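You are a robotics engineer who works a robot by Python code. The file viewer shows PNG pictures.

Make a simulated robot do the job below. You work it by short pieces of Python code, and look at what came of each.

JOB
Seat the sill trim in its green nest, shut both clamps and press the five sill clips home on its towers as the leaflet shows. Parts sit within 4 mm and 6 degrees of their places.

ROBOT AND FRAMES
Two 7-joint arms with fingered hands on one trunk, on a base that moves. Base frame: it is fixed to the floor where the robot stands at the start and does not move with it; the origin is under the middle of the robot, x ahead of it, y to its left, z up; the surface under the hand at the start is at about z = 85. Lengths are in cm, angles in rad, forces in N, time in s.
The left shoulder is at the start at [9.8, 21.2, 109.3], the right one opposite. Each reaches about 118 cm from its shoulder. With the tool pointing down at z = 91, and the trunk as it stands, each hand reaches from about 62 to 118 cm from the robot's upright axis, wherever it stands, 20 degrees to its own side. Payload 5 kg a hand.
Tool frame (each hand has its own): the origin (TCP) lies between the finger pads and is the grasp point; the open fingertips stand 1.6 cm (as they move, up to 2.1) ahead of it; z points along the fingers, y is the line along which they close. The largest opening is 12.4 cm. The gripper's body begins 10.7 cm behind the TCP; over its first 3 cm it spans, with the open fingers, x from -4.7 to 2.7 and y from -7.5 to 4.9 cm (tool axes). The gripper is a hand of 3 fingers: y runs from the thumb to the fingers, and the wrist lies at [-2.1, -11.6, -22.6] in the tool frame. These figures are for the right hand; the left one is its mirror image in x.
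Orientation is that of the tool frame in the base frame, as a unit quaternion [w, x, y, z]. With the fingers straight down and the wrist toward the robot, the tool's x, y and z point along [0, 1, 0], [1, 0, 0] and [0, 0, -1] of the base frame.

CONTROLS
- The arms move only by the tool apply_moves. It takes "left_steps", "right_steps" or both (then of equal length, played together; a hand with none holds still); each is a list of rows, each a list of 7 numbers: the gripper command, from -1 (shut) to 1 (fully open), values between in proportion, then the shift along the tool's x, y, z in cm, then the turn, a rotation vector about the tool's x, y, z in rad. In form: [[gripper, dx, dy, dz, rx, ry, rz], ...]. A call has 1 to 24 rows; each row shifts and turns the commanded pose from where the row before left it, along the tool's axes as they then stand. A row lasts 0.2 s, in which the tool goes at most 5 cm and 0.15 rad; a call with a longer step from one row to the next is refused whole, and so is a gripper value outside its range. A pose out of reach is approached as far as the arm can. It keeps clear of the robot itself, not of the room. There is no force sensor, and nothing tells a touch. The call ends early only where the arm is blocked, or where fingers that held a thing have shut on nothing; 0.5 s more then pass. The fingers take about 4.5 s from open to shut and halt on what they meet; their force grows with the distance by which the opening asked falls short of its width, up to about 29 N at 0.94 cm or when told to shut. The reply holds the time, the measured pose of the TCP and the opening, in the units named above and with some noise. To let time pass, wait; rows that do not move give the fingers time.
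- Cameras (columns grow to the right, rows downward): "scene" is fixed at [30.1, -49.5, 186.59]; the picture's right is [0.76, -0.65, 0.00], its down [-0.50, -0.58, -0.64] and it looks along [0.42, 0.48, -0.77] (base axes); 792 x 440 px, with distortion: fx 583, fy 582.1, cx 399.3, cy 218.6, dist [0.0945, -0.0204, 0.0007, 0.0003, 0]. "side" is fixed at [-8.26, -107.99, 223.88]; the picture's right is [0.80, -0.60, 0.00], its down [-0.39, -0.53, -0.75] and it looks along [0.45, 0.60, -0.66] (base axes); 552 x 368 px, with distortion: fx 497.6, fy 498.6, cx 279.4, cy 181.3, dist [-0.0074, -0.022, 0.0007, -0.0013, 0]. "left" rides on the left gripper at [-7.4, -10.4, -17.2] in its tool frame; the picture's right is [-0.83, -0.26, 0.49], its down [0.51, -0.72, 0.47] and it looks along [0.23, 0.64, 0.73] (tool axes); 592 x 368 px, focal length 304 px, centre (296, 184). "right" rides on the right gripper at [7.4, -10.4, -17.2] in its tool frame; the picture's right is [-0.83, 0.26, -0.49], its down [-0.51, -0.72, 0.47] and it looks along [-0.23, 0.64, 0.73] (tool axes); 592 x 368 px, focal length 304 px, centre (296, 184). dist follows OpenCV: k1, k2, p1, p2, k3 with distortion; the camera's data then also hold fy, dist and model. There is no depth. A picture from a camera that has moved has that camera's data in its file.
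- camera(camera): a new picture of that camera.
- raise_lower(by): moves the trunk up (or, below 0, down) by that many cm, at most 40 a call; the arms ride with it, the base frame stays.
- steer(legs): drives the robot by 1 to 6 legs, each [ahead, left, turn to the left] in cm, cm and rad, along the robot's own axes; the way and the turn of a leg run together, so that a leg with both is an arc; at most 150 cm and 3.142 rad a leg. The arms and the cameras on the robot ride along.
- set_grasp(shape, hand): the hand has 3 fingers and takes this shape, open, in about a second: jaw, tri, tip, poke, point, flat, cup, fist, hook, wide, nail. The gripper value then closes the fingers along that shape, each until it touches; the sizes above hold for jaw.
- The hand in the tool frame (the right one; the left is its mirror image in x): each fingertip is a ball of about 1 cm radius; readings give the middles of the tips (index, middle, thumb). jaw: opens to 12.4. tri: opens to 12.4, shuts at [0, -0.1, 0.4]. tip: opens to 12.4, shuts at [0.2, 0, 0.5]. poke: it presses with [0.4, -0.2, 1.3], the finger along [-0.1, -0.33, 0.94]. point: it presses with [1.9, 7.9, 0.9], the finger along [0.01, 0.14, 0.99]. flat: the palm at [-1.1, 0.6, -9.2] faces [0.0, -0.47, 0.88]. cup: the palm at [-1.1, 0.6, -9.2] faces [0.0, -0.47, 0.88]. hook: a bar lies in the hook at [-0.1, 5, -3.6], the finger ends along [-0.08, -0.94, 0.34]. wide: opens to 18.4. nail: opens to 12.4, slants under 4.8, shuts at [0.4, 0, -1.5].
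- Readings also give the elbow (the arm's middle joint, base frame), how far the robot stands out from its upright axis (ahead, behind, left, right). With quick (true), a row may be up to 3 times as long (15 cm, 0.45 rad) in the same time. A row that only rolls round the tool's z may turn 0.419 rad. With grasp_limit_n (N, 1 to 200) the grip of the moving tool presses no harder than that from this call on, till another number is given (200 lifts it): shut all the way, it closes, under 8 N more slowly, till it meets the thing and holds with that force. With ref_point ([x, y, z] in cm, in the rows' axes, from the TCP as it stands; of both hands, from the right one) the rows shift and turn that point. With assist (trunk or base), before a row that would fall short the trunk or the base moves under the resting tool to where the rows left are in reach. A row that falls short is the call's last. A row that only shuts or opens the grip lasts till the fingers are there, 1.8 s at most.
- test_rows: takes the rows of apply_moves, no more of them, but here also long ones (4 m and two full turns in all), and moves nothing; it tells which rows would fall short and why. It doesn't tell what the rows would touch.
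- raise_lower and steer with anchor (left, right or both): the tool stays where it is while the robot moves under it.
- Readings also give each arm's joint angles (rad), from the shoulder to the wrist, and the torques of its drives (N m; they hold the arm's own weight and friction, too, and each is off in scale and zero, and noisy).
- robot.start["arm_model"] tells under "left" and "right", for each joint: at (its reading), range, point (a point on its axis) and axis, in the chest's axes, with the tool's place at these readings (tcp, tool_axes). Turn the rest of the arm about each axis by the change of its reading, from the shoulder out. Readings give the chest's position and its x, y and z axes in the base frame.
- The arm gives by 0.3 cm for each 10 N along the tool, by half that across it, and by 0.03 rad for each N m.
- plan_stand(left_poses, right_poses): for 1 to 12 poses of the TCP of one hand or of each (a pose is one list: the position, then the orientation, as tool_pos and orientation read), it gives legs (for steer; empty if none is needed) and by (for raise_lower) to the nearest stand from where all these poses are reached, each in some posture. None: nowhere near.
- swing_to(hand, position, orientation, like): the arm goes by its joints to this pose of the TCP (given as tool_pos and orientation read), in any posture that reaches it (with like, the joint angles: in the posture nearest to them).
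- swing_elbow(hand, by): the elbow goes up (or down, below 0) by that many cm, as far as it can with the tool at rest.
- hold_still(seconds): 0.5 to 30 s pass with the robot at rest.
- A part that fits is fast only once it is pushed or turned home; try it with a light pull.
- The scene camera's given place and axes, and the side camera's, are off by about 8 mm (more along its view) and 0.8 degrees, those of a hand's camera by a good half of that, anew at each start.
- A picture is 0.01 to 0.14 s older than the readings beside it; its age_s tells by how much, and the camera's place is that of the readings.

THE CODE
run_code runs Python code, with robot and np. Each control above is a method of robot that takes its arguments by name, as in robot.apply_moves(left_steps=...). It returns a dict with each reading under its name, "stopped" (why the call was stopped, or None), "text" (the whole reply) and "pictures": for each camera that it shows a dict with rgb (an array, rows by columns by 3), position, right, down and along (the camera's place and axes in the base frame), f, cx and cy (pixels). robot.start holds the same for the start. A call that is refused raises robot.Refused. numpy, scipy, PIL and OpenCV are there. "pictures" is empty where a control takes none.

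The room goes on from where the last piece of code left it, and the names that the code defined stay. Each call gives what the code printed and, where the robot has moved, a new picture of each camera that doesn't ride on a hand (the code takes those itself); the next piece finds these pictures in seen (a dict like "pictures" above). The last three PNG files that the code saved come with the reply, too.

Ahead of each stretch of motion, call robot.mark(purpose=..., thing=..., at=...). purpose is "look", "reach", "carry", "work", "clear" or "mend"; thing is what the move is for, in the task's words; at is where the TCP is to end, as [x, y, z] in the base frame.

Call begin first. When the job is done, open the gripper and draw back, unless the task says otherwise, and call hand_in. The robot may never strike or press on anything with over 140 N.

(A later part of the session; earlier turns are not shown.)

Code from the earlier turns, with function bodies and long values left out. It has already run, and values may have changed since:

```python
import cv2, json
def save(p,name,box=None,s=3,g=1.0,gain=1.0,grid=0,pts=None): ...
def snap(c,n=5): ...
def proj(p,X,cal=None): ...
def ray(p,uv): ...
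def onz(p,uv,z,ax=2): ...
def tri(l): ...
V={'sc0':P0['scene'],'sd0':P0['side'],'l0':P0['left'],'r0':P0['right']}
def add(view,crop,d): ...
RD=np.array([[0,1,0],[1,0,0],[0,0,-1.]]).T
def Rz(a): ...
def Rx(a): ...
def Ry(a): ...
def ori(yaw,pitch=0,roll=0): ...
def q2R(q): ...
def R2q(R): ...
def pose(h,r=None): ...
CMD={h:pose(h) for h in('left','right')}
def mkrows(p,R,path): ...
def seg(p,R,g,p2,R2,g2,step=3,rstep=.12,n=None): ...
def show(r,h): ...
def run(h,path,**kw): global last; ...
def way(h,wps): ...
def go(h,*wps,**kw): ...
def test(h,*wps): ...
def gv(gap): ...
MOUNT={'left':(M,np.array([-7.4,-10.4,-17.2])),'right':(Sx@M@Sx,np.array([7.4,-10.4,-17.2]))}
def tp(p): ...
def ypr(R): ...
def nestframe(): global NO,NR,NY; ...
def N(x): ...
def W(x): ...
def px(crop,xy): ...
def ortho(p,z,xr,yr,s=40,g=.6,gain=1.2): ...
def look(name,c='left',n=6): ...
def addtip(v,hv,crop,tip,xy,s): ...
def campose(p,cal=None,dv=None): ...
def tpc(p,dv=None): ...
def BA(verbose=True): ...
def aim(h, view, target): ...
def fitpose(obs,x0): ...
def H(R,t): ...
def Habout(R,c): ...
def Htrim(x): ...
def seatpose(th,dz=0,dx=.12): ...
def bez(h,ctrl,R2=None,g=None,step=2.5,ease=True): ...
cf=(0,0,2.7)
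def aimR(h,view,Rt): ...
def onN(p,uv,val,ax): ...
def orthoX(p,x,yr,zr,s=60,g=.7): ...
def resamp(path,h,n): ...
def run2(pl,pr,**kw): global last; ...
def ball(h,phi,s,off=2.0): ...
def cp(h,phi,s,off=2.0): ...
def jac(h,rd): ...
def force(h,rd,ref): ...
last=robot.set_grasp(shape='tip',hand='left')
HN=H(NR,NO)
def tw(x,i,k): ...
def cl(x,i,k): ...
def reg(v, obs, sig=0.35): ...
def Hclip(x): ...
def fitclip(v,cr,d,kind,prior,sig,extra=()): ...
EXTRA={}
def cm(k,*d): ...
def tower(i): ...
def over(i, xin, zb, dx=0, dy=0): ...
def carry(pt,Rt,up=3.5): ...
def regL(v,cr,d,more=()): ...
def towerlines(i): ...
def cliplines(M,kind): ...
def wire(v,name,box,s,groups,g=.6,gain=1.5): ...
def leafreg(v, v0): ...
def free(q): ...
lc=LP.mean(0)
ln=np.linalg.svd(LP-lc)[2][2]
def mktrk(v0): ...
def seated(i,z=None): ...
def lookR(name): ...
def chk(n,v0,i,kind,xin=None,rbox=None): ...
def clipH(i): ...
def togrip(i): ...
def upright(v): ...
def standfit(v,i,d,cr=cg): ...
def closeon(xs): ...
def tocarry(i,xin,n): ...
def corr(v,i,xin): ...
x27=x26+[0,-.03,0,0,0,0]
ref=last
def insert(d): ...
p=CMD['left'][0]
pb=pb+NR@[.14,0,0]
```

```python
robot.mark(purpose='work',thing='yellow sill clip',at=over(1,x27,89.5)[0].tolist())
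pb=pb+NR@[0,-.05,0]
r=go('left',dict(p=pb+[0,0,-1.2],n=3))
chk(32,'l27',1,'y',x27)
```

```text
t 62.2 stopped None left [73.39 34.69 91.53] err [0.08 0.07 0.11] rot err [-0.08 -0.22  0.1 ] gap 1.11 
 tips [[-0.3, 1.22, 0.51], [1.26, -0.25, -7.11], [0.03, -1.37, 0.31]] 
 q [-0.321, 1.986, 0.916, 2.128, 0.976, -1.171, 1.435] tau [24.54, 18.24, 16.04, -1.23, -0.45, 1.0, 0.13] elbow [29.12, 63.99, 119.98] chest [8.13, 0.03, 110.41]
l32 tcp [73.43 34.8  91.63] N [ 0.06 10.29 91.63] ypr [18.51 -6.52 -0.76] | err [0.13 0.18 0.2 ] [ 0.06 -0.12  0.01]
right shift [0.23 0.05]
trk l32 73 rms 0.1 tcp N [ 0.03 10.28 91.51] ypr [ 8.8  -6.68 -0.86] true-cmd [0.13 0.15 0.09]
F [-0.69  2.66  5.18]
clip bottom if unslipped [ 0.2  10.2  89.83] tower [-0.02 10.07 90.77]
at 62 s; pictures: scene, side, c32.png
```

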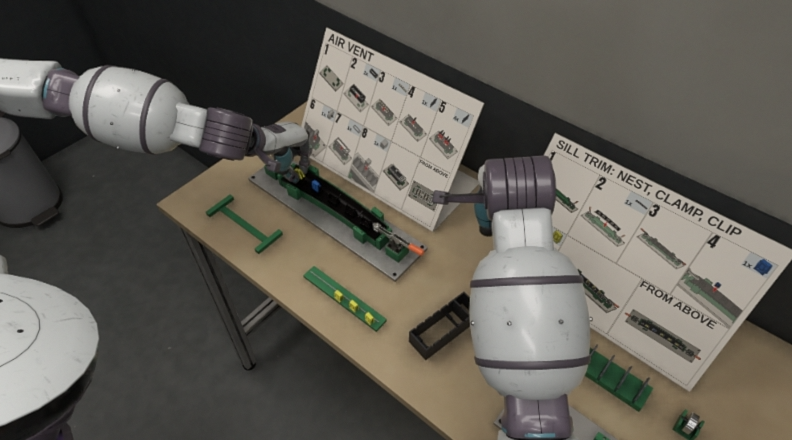

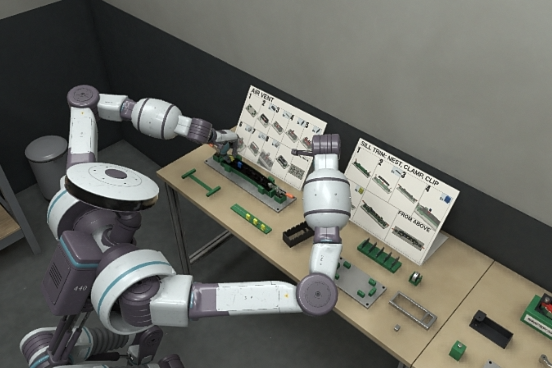

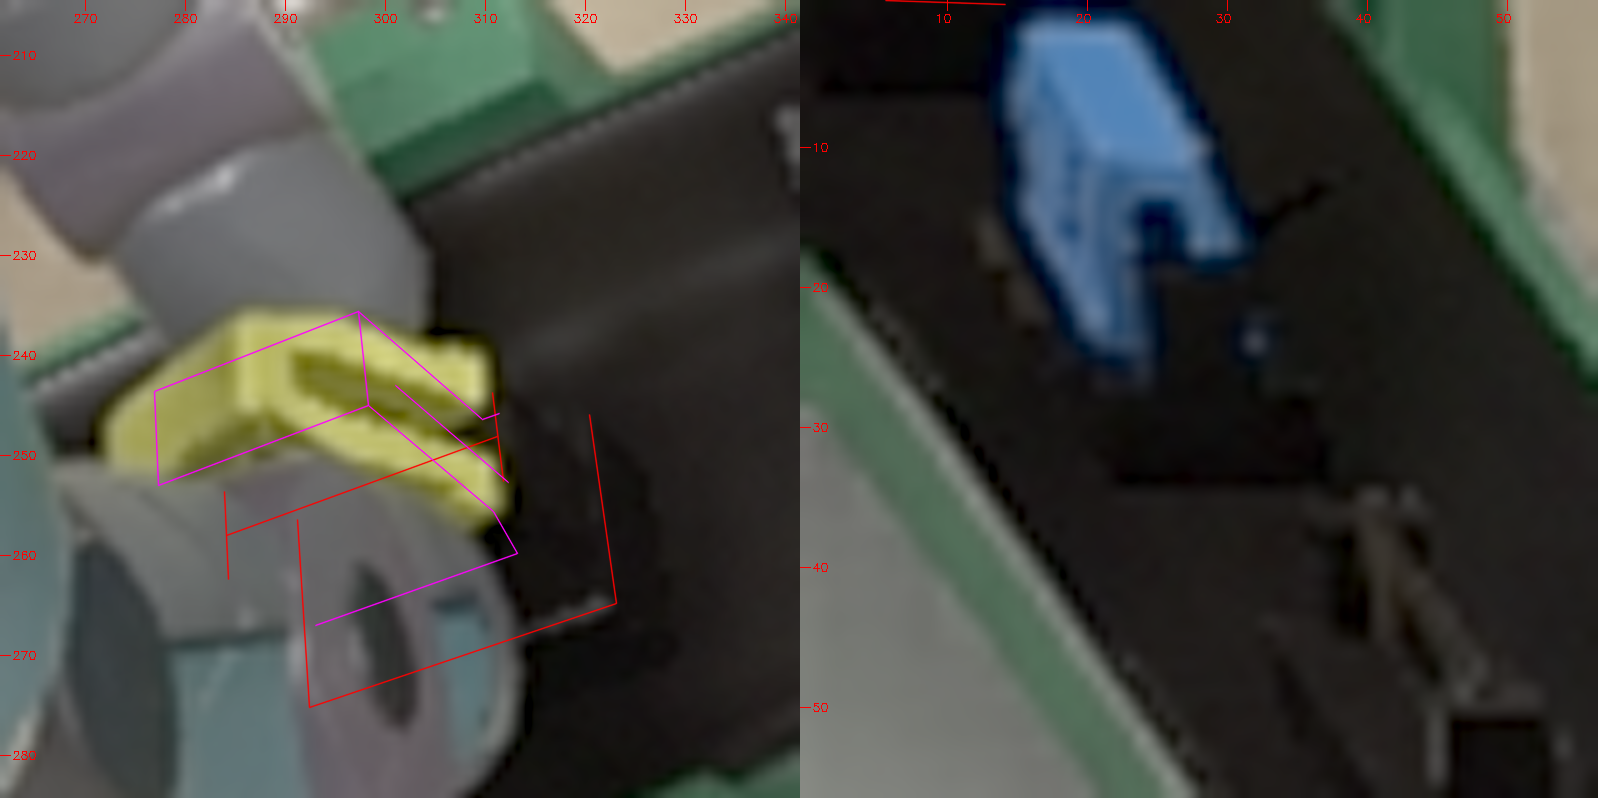

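```python
V['l32h']=snap('left',12);V['l32h']['dv']=V['l32']['dv'];look('sc32','scene',10)
save(V['l32h'],'l.png',(265,222,335,277),s=20,g=.6,gain=1.0,grid=5)
save(V['sc32'],'s.png',(275,150,330,200),s=18,g=.5,gain=1.2,grid=5)
save(V['l10'],'l2.png',(450,140,515,197),s=20,g=.5,gain=2,grid=5)
```

```text
at 62 s; pictures: l.png, s.png, l2.png
```

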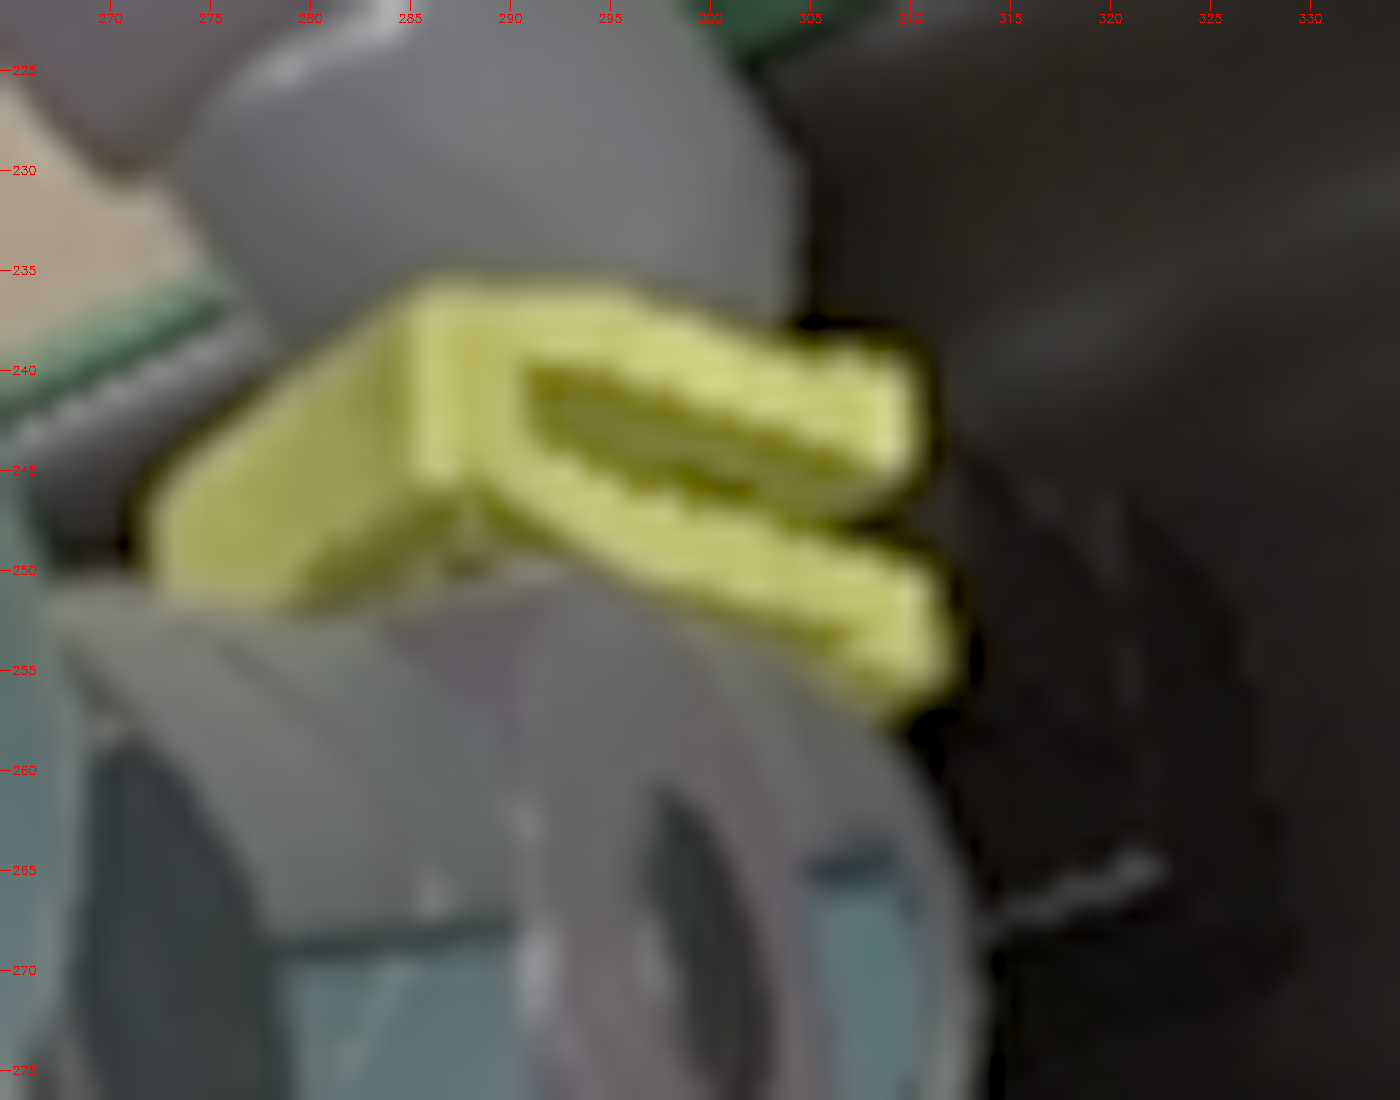

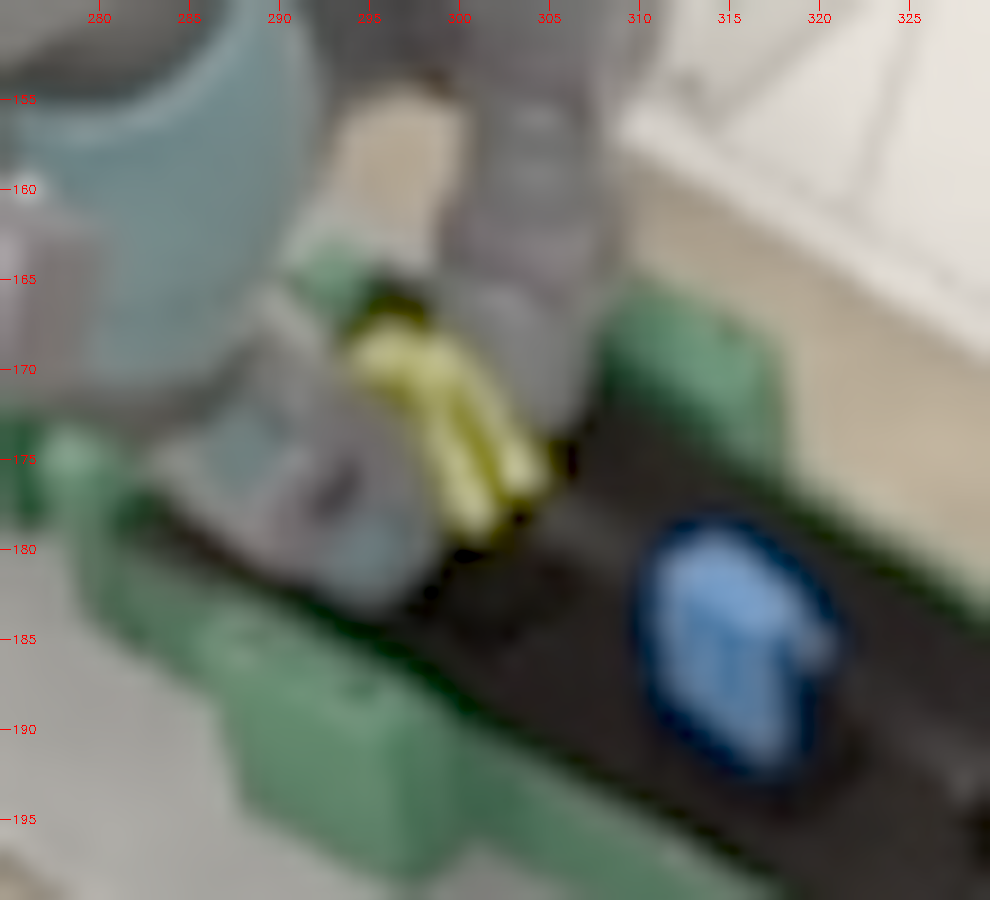

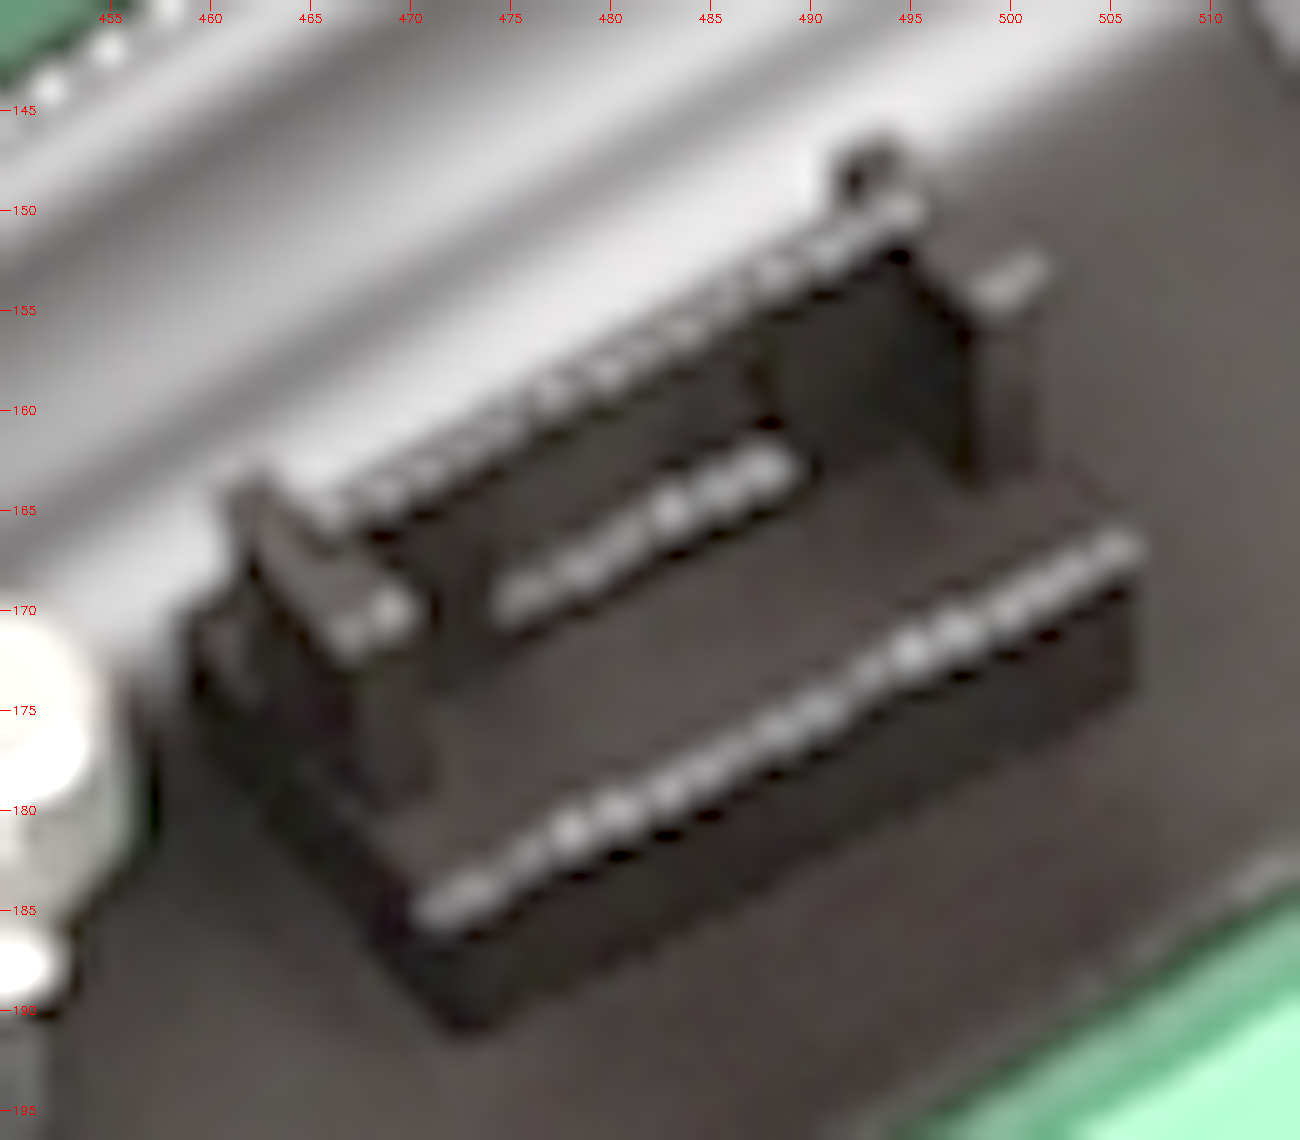

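```python
wire('l25','l.png',(380,80,592,215),8,[[],sum([cliplines(clipH(i),'y') for i in(3,4,5)],[])],g=1.4,gain=1)
save(V['l15'],'l2.png',(310,130,540,270),s=7,g=1.4,grid=10)
save(V['l15'],'l3.png',s=2.7,g=.8,grid=20)
```

```text
at 62 s; pictures: l.png, l2.png, l3.png
```

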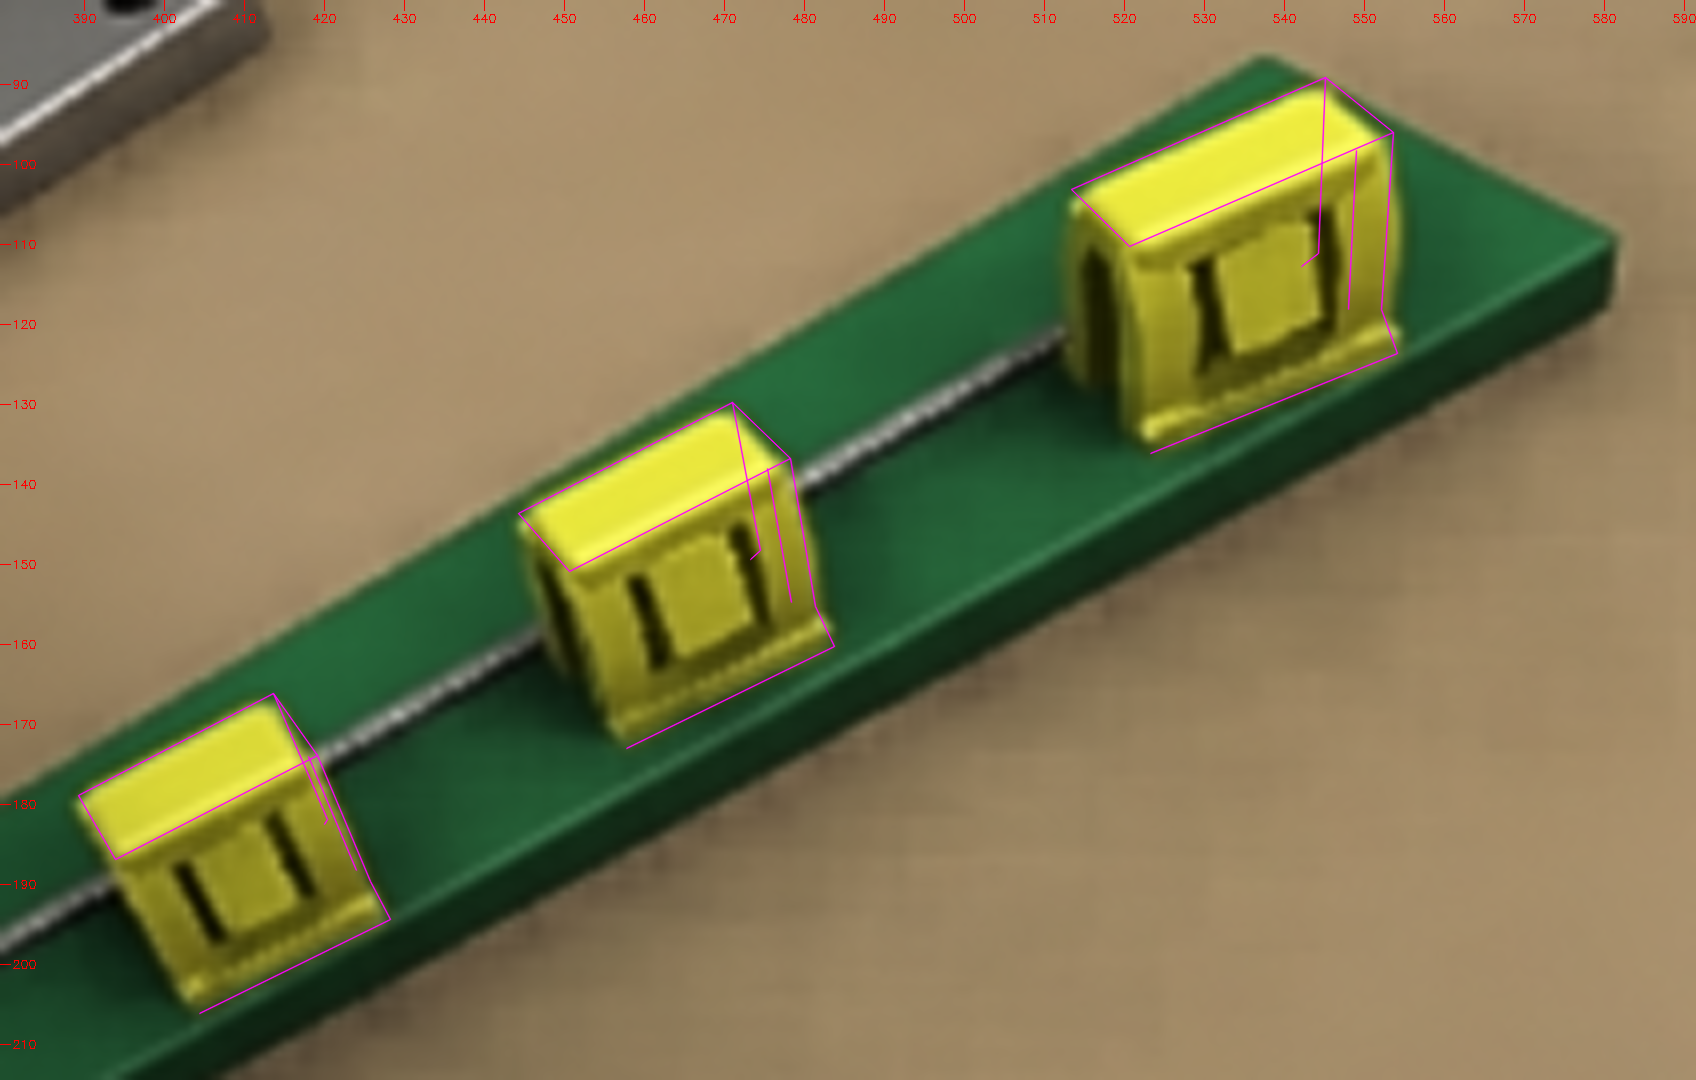

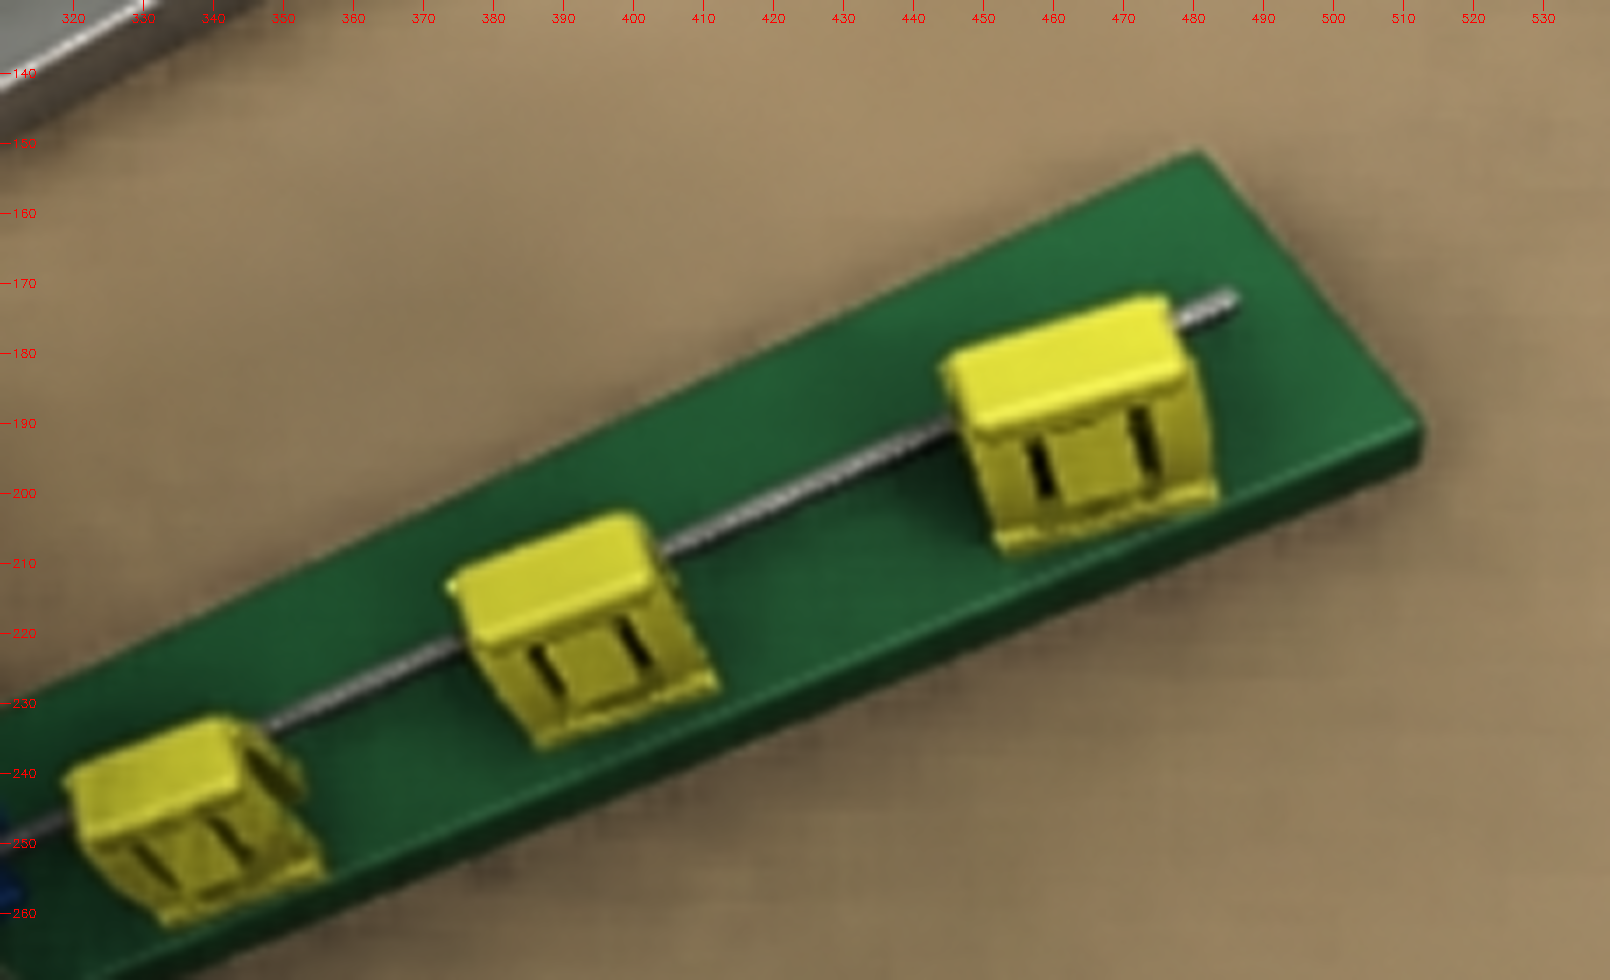

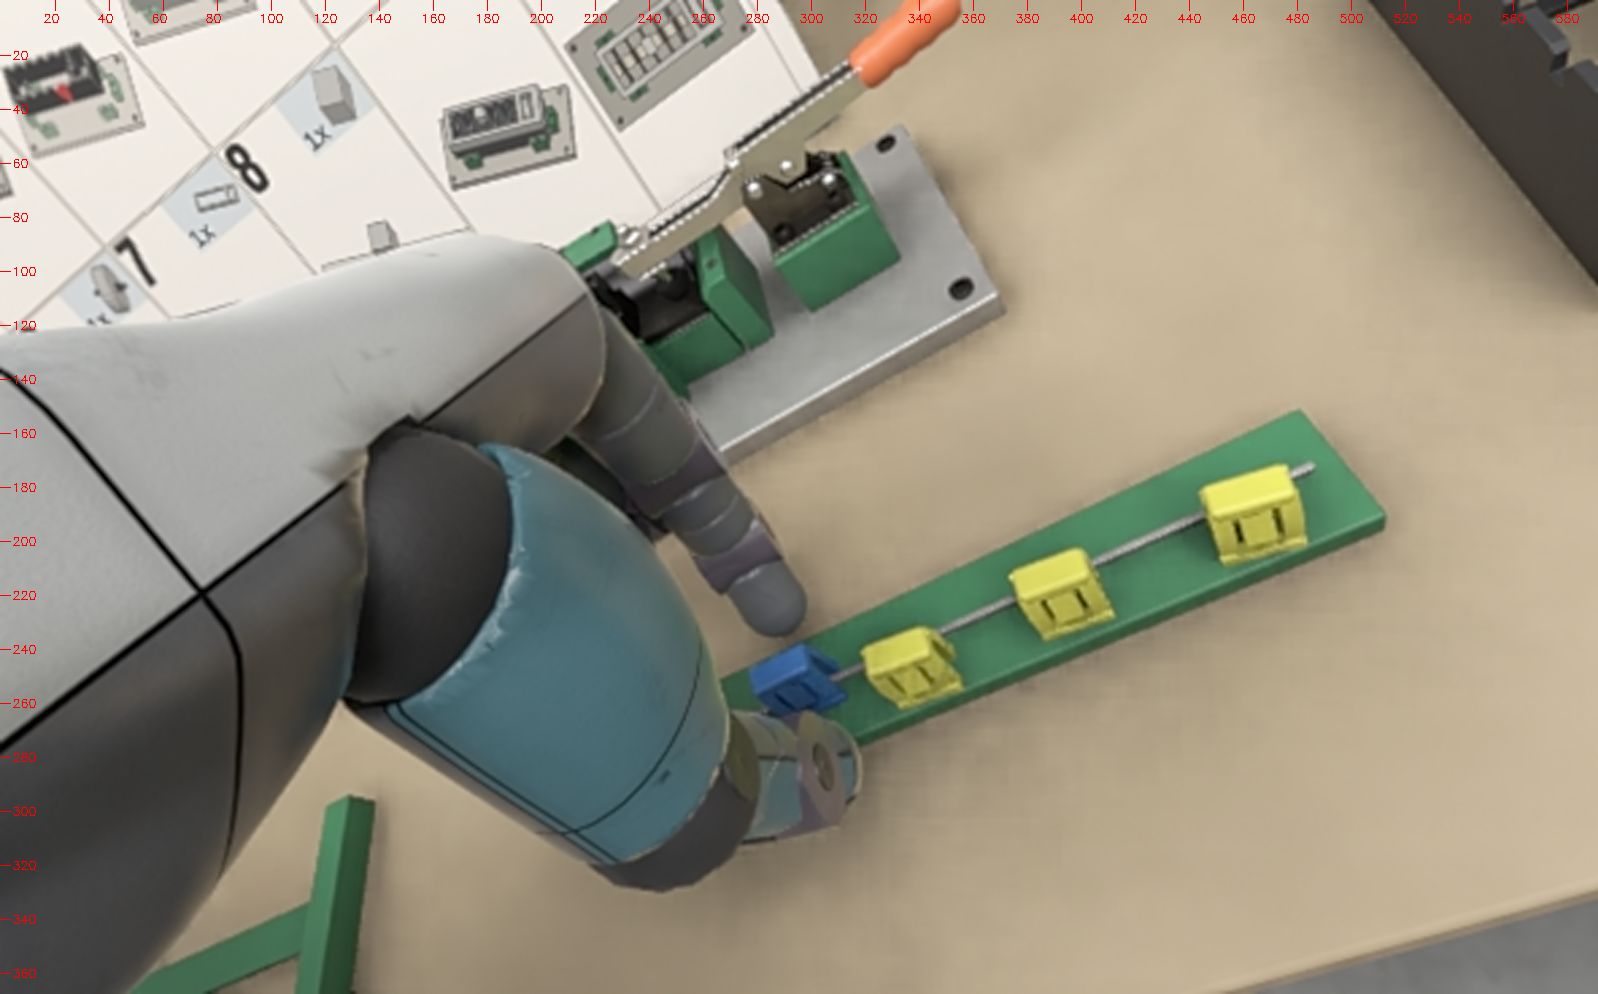

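```python
ch=(265,222,20)
d32=dict(TFL=(140,505),TFR=(422,275),TNR=(432,480),yBNR=(950,690),yBFR=(915,470),yST=(522,365))
for z in(-1.65,-1.5,-1.35,-1.2):
    x32=fitclip('l32h',ch,d32,'y',[0,-.7,z,-8.9,6.5,-28],[.5,.5,.01,3,3,15])
    a,R=tpc(V['l32h']);M=np.linalg.inv(HN)@H(R,a)@Hclip(x32)
    print('  right-bottom mid',(M@[0,-.81,0,1])[:3],'left-bottom mid',(M@[0,.81,0,1])[:3],'pinch pt in hand',(H(RD,[0,0,0])@Hclip(x32)@[0,-.08,1.27,1])[:3])
print('before',(H(RD,[0,0,0])@Hclip(x27)@[0,-.08,1.27,1])[:3])
cz=(450,140,20)
for nm,xy in dict(rLo=(335,645),rLi=(410,600),rRi=(978,300),rRo=(1045,262)).items(): print(nm,onN(V['l10'],px(cz,xy),90.77,2))
for nm,xy in dict(bl=(400,490),br=(850,240)).items(): print(nm,onN(V['l10'],px(cz,xy),90.77,2))
```

```text
l32h clip in hand [  0.07  -0.14  -1.65  -9.37   8.38 -22.03] sd [0.03 0.02 0.01 0.96 0.95 0.96] res [ 0.8  0.2  0.4  0.5  0.2 -0.5 -1.3 -0.5  0.1 -0.1 -0.2  0.6] 
  in N: bottom [ 0.32 10.15 89.89] ypr [ -0.6    1.65 -21.78]
  right-bottom mid [ 0.32  9.4  90.19] left-bottom mid [ 0.32 10.9  89.59] pinch pt in hand [ 0.31  0.23 -0.45]
l32h clip in hand [ -0.02  -0.2   -1.5   -9.36   8.21 -21.87] sd [0.03 0.02 0.01 0.95 0.94 0.95] res [ 0.6  0.1  0.4  0.5  0.2 -0.5 -1.1 -0.4  0.2 -0.2 -0.2  0.6] 
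  in N: bottom [ 0.22 10.08 90.03] ypr [ -0.59   1.47 -21.63]
  right-bottom mid [ 0.22  9.33 90.32] left-bottom mid [ 0.22 10.83 89.73] pinch pt in hand [ 0.22  0.17 -0.3 ]
l32h clip in hand [ -0.1   -0.26  -1.35  -9.35   8.03 -21.71] sd [0.02 0.02 0.01 0.94 0.93 0.94] res [ 0.4  0.1  0.3  0.4  0.2 -0.5 -1.  -0.3  0.3 -0.2 -0.2  0.5] 
  in N: bottom [ 0.13 10.01 90.17] ypr [ -0.58   1.3  -21.47]
  right-bottom mid [ 0.13  9.25 90.46] left-bottom mid [ 0.13 10.76 89.87] pinch pt in hand [ 0.13  0.1  -0.15]
l32h clip in hand [ -0.19  -0.32  -1.2   -9.34   7.85 -21.54] sd [0.02 0.02 0.01 0.93 0.92 0.92] res [ 0.2  0.1  0.3  0.3  0.2 -0.5 -0.9 -0.3  0.4 -0.2 -0.2  0.5] 
  in N: bottom [ 0.04  9.94 90.3 ] ypr [ -0.57   1.11 -21.3 ]
  right-bottom mid [ 0.03  9.18 90.6 ] left-bottom mid [ 0.04 10.69 90.01] pinch pt in hand [0.04 0.04 0.  ]
before [ 0.09 -0.18 -0.42]
rLo [-0.37 11.3  90.77]
rLi [-0.36 11.03 90.77]
rRi [-0.37  9.1  90.77]
rRo [-0.37  8.87 90.77]
bl [ 0.02 10.81 90.77]
br [ 0.04  9.24 90.77]
at 62 s; pictures: none, as the robot has not moved
```

```python
def fakeview(h,p,R):
    M,t=MOUNT[h];q=dict(cam=h,R0=R@M,position=p+R@t,f=304.4,cx=296,cy=184);return q
for pos,yw in [([6,-31,105],50),([9,-28,104],55),([10,-26,104],60),([9,-27,103],50)]:
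    q=fakeview('right',W(pos),ori(NY+yw));print(pos,yw,N(q['position']),[proj(q,W(tower(i)+[0,0,z])).round() for i,z in((1,3),(1,0),(5,0))],np.linalg.norm(proj(q,W(tower(1)+[1,0,0]))-proj(q,W(tower(1)))))
    test('right',dict(p=W(pos),R=ori(NY+yw)))
print(lc,ln,[N(W([0,-20,z])+NR[:,0]*((lc-W([0,-20,z]))@ln)/(NR[:,0]@ln))[0] for z in(100,105,110)])
```

```text
[6, -31, 105] 50 [ -6.35 -34.21 122.2 ] [array([117., -17.]), array([115.,   3.]), array([138., 121.])] 8.459853200203252
every row is in reach
right fingertips at the last pose, as now bent (base frame): [[85.8, -4.7, 104.8], [87.1, -6.0, 110.9], [85.2, -4.9, 110.2]]
[9, -28, 104] 55 [ -3.03 -32.27 121.2 ] [array([123., -12.]), array([121.,   9.]), array([128., 131.])] 8.799047691304228
every row is in reach
right fingertips at the last pose, as now bent (base frame): [[88.2, -1.3, 103.8], [89.6, -2.5, 109.9], [87.7, -1.5, 109.2]]
[10, -26, 104] 60 [ -1.61 -31.31 121.2 ] [array([142.,   0.]), array([140.,  20.]), array([133., 141.])] 8.499654298816056
every row is in reach
right fingertips at the last pose, as now bent (base frame): [[88.9, 0.8, 103.8], [90.4, -0.3, 109.9], [88.3, 0.5, 109.2]]
[9, -27, 103] 50 [ -3.35 -30.21 120.2 ] [array([ 92., -20.]), array([92.,  4.]), array([113., 139.])] 9.825909597543555
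every row is in reach
right fingertips at the last pose, as now bent (base frame): [[88.1, -0.2, 102.8], [89.4, -1.6, 108.9], [87.5, -0.5, 108.2]]
[83.48 35.67 87.34] [ 0.86  0.17 -0.49] [np.float64(17.90722751306439), np.float64(20.681906223392243), np.float64(23.45658493372011)]
at 62 s; pictures: scene, side
```

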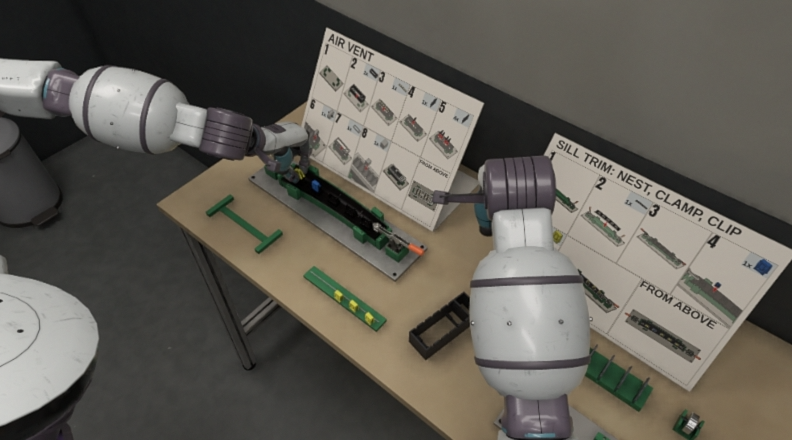

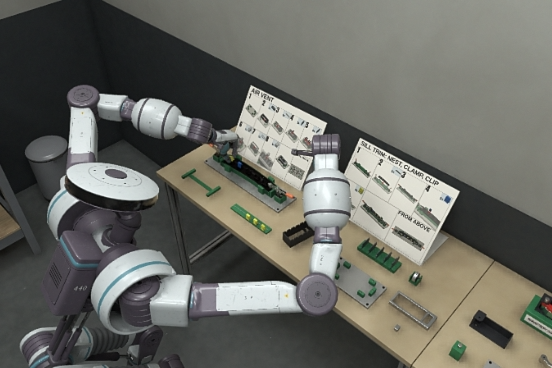

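```python
pos=[10,-24.5,105];Rr=ori(NY+55,-12)
q=fakeview('right',W(pos),Rr);print(N(q['position']),[proj(q,W(tower(i)+[0,0,z])).round() for i,z in((1,3),(1,0),(5,0))])
path=bez('right',[W(pos)],Rr,step=2.6)
t=robot.test_rows(right_steps=mkrows(*CMD['right'],path))['text'];print(t)
if 'every row' in t:
    robot.mark(purpose='look',thing='yellow sill clip on its tower',at=W(pos).tolist())
    r=run('right',path)
    look('r33','right',10);look('l33');leafreg('l33','l27');print(force('left',last,ref))
    save(V['r33'],'r.png',s=2.7,g=.65,grid=20)
    c=proj(V['r33'],W(tower(1))).astype(int)
    bx=(c[0]-32,max(0,c[1]-30),c[0]+32,max(0,c[1]-30)+70);print(bx)
    save(V['r33'],'r2.png',bx,s=16,g=.5,gain=1.3,grid=5)
```

```text
[ -3.95 -31.52 119.66] [array([97., 49.]), array([94., 69.]), array([ 97., 189.])]
every row is in reach
right fingertips at the last pose, as now bent (base frame): [[88.7, 2.4, 104.8], [89.5, 0.1, 110.7], [87.6, 1.2, 110.0]]
t 63.8 stopped None right [ 88.82   2.31 105.27] err [-0.16  0.17  0.27] rot err [-0.21  0.06 -0.07] gap 0.0 
 tips [[0.41, 0.06, 0.49], [-1.35, -0.43, -5.72], [0.93, -0.39, -5.08]] 
 q [2.023, 0.422, -0.908, 1.353, 1.511, -1.285, -0.3] tau [44.68, 3.78, 16.0, 6.38, 0.94, 1.81, 0.12] elbow [54.43, -38.25, 103.98] chest [8.09, -0.09, 110.42]
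r33 tcp [ 88.94   2.34 105.19] N [ 10.   -24.29 105.19] ypr [ 64.38 -11.98  -0.07] | err [-0.04  0.2   0.19] [-0.13  0.02 -0.07]
l33 tcp [73.42 34.78 91.63] N [ 0.05 10.27 91.63] ypr [18.49 -6.53 -0.76] | err [0.11 0.16 0.2 ] [ 0.04 -0.13  0.01]
trk l33 73 rms 0.08 tcp N [ 0.   10.26 91.53] ypr [ 8.82 -6.58 -0.83] true-cmd [0.1  0.14 0.1 ]
[-0.69  2.82  4.85]
(np.int64(60), np.int64(40), np.int64(124), np.int64(110))
at 64 s; pictures: scene, side, r.png, r2.png
```

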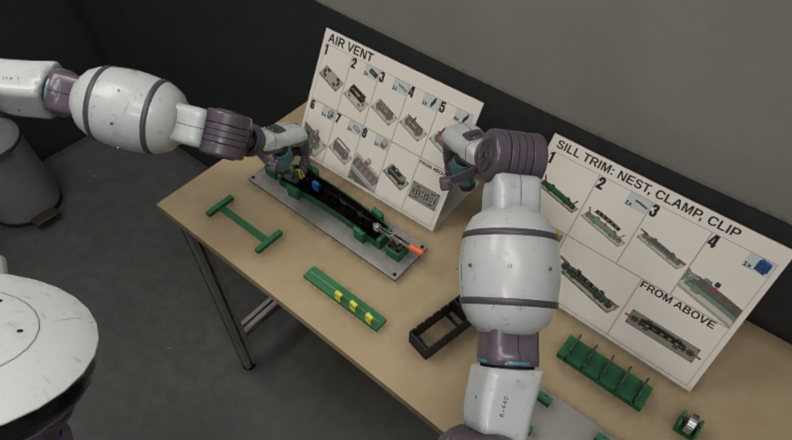

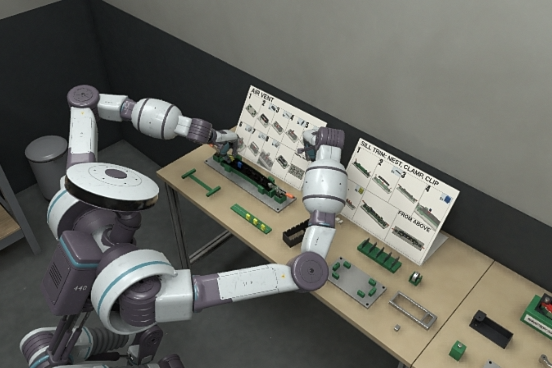

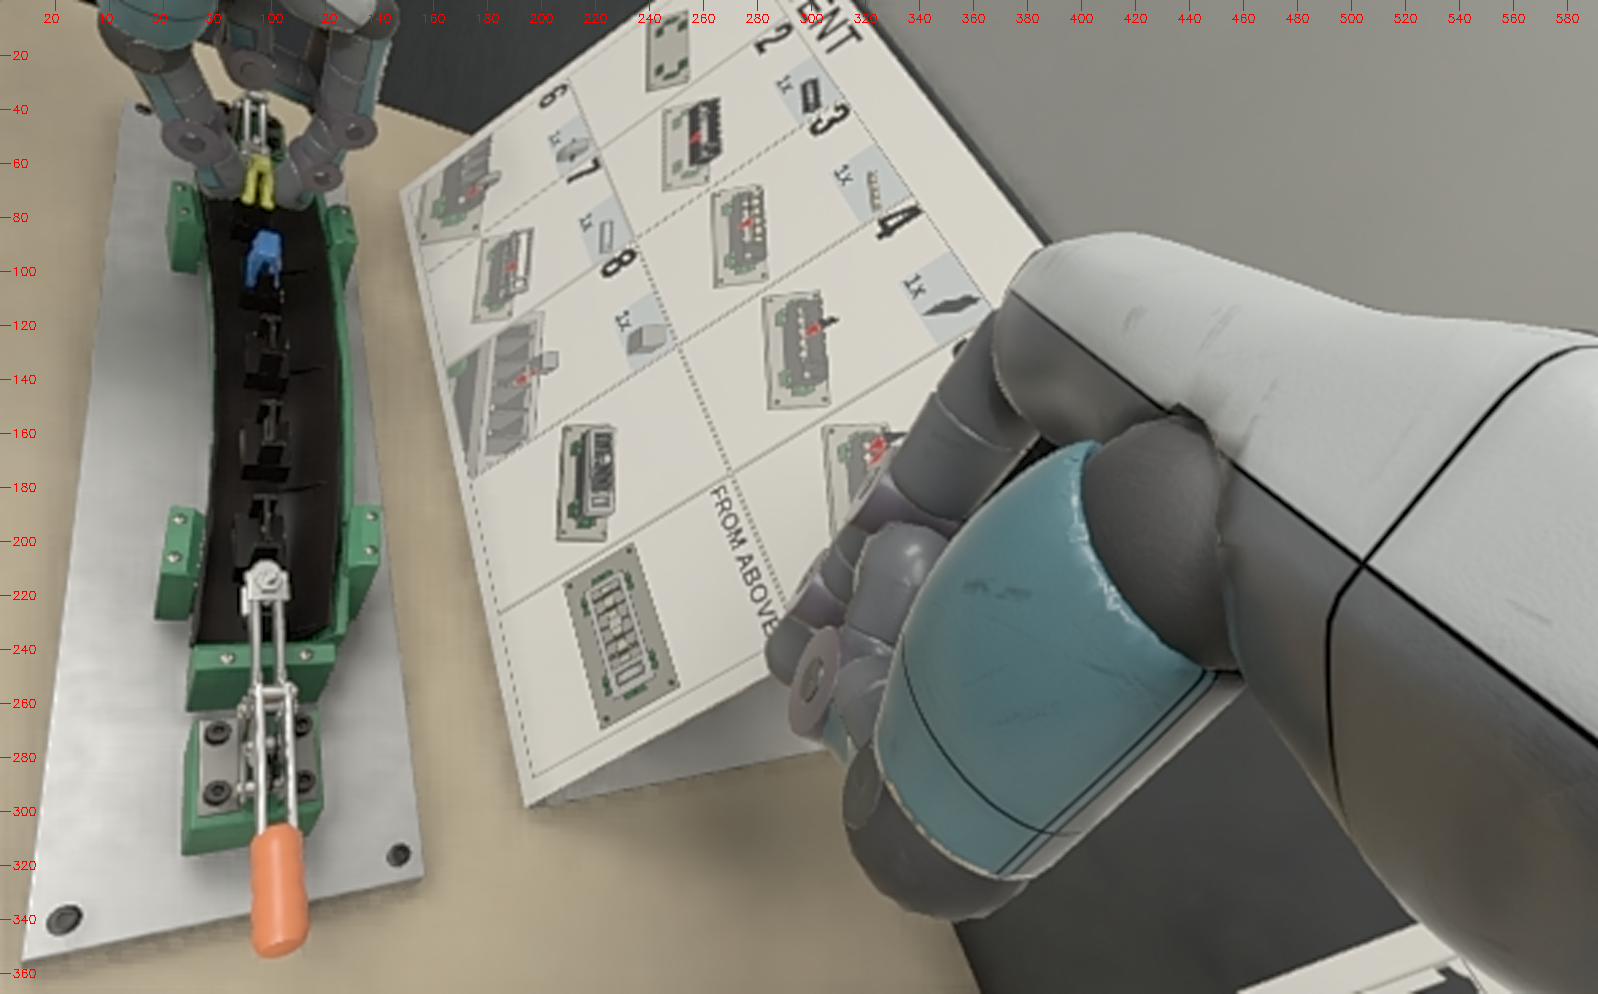

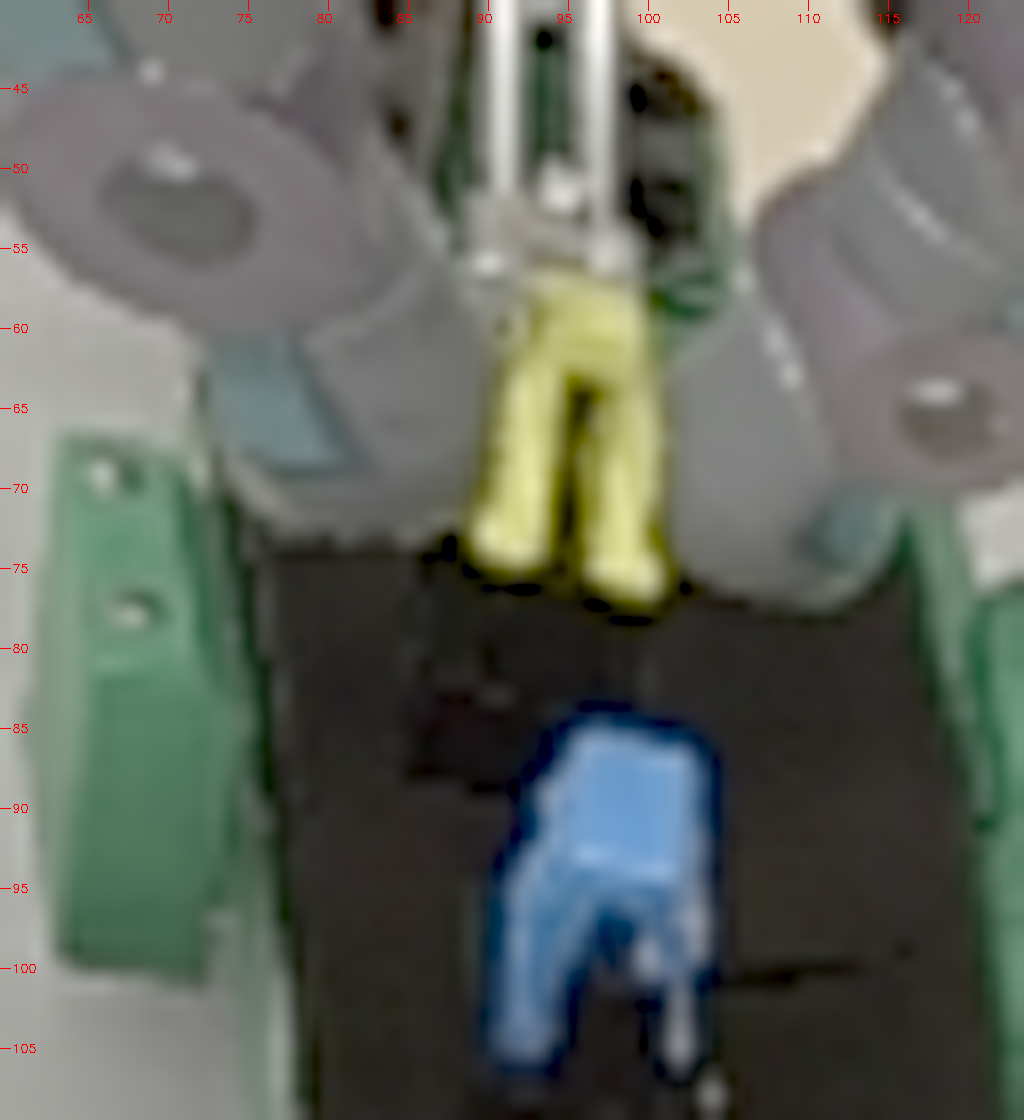

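```python
cr1=(60,40,16)
regL('r33',cf,dict(C=(64,919),D=(398,854),e3=(228,658),e4=(308,654),g2a=(179,519),g2c=(175,557),g3a=(372,516),g3c=(371,549),A=(142,107)),[(cr1,dict(g1a=(115,473),g1c=(134,611)))])
RREF='r33'
def lookR(name):
    V[name]=snap('right',8)
    for k in('position','right','down','along','dv','R0'): V[name][k]=V[RREF][k]
    sl=(slice(180,360),slice(10,260))
    g0=V[RREF]['f32'][:,:,1][sl].copy();g1=V[name]['f32'][:,:,1][sl].copy()
    _,wm=cv2.findTransformECC(g0,g1,np.eye(2,3,dtype=np.float32),cv2.MOTION_TRANSLATION); V[name]['cx']+=wm[0,2];V[name]['cy']+=wm[1,2]
    print('right shift',wm[:,2])
EXTRA['MR']=np.array([0,-.81,-.03]);EXTRA['SR']=np.array([0,-.81,1.62])
x33=fitclip('l33',ch,d32,'y',[0,-.3,-1.4,-8.9,6.5,-22],[.5,.5,.5,3,3,15],extra=[('r33',cr1,dict(MR=(562,588),SR=(583,378)))])
a,R=tpc(V['l33']);M=H(R,a)@Hclip(x33);Mn=np.linalg.inv(HN)@M
print('  right-bottom mid',(Mn@[0,-.81,0,1])[:3],'left-bottom mid',(Mn@[0,.81,0,1])[:3])
print('mouth tri',N(tri([(V['l33'],px(ch,(922,520))),(V['r33'],px(cr1,(562,588)))])))
wire('r33','r.png',(60,40,124,110),16,[towerlines(1)+towerlines(2),cliplines(M,'y')],g=.5,gain=3)
wire('r33','r2.png',(70,105,130,215),11,[towerlines(3)+towerlines(4)+towerlines(5)],g=.5,gain=3)
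```

```text
reg r33 [-0.09  0.05 -0.  ] [-0.16  0.01  0.09] res px [-0.2 -0.2  0.1 -0.1  0.  -0.  -0.2  0.2  0.3 -0.1 -0.2 -0.1  0.2 -0.1  0.4  0.3  0.1  0.8 -0.5  0.1 -0.4 -0.3] 
  tcp N [  9.92 -24.23 105.19] ypr [ 54.98 -11.83  -0.13]
l33 clip in hand [ -0.19  -0.32  -1.18  -9.26   7.51 -21.39] sd [0.04 0.03 0.05 0.93 0.89 0.92] res [ 0.1  0.1  0.3  0.3  0.2 -0.4 -0.8 -0.3  0.4 -0.3 -0.1  0.5 -0.4 -0.4  0.2  0.2] 
  in N: bottom [ 0.    9.92 90.33] ypr [ -0.47   0.89 -21.15]
  right-bottom mid [-0.    9.16 90.63] left-bottom mid [ 0.   10.67 90.04]
mouth tri [ 0.07  9.07 90.63]
at 64 s; pictures: r.png, r2.png
```

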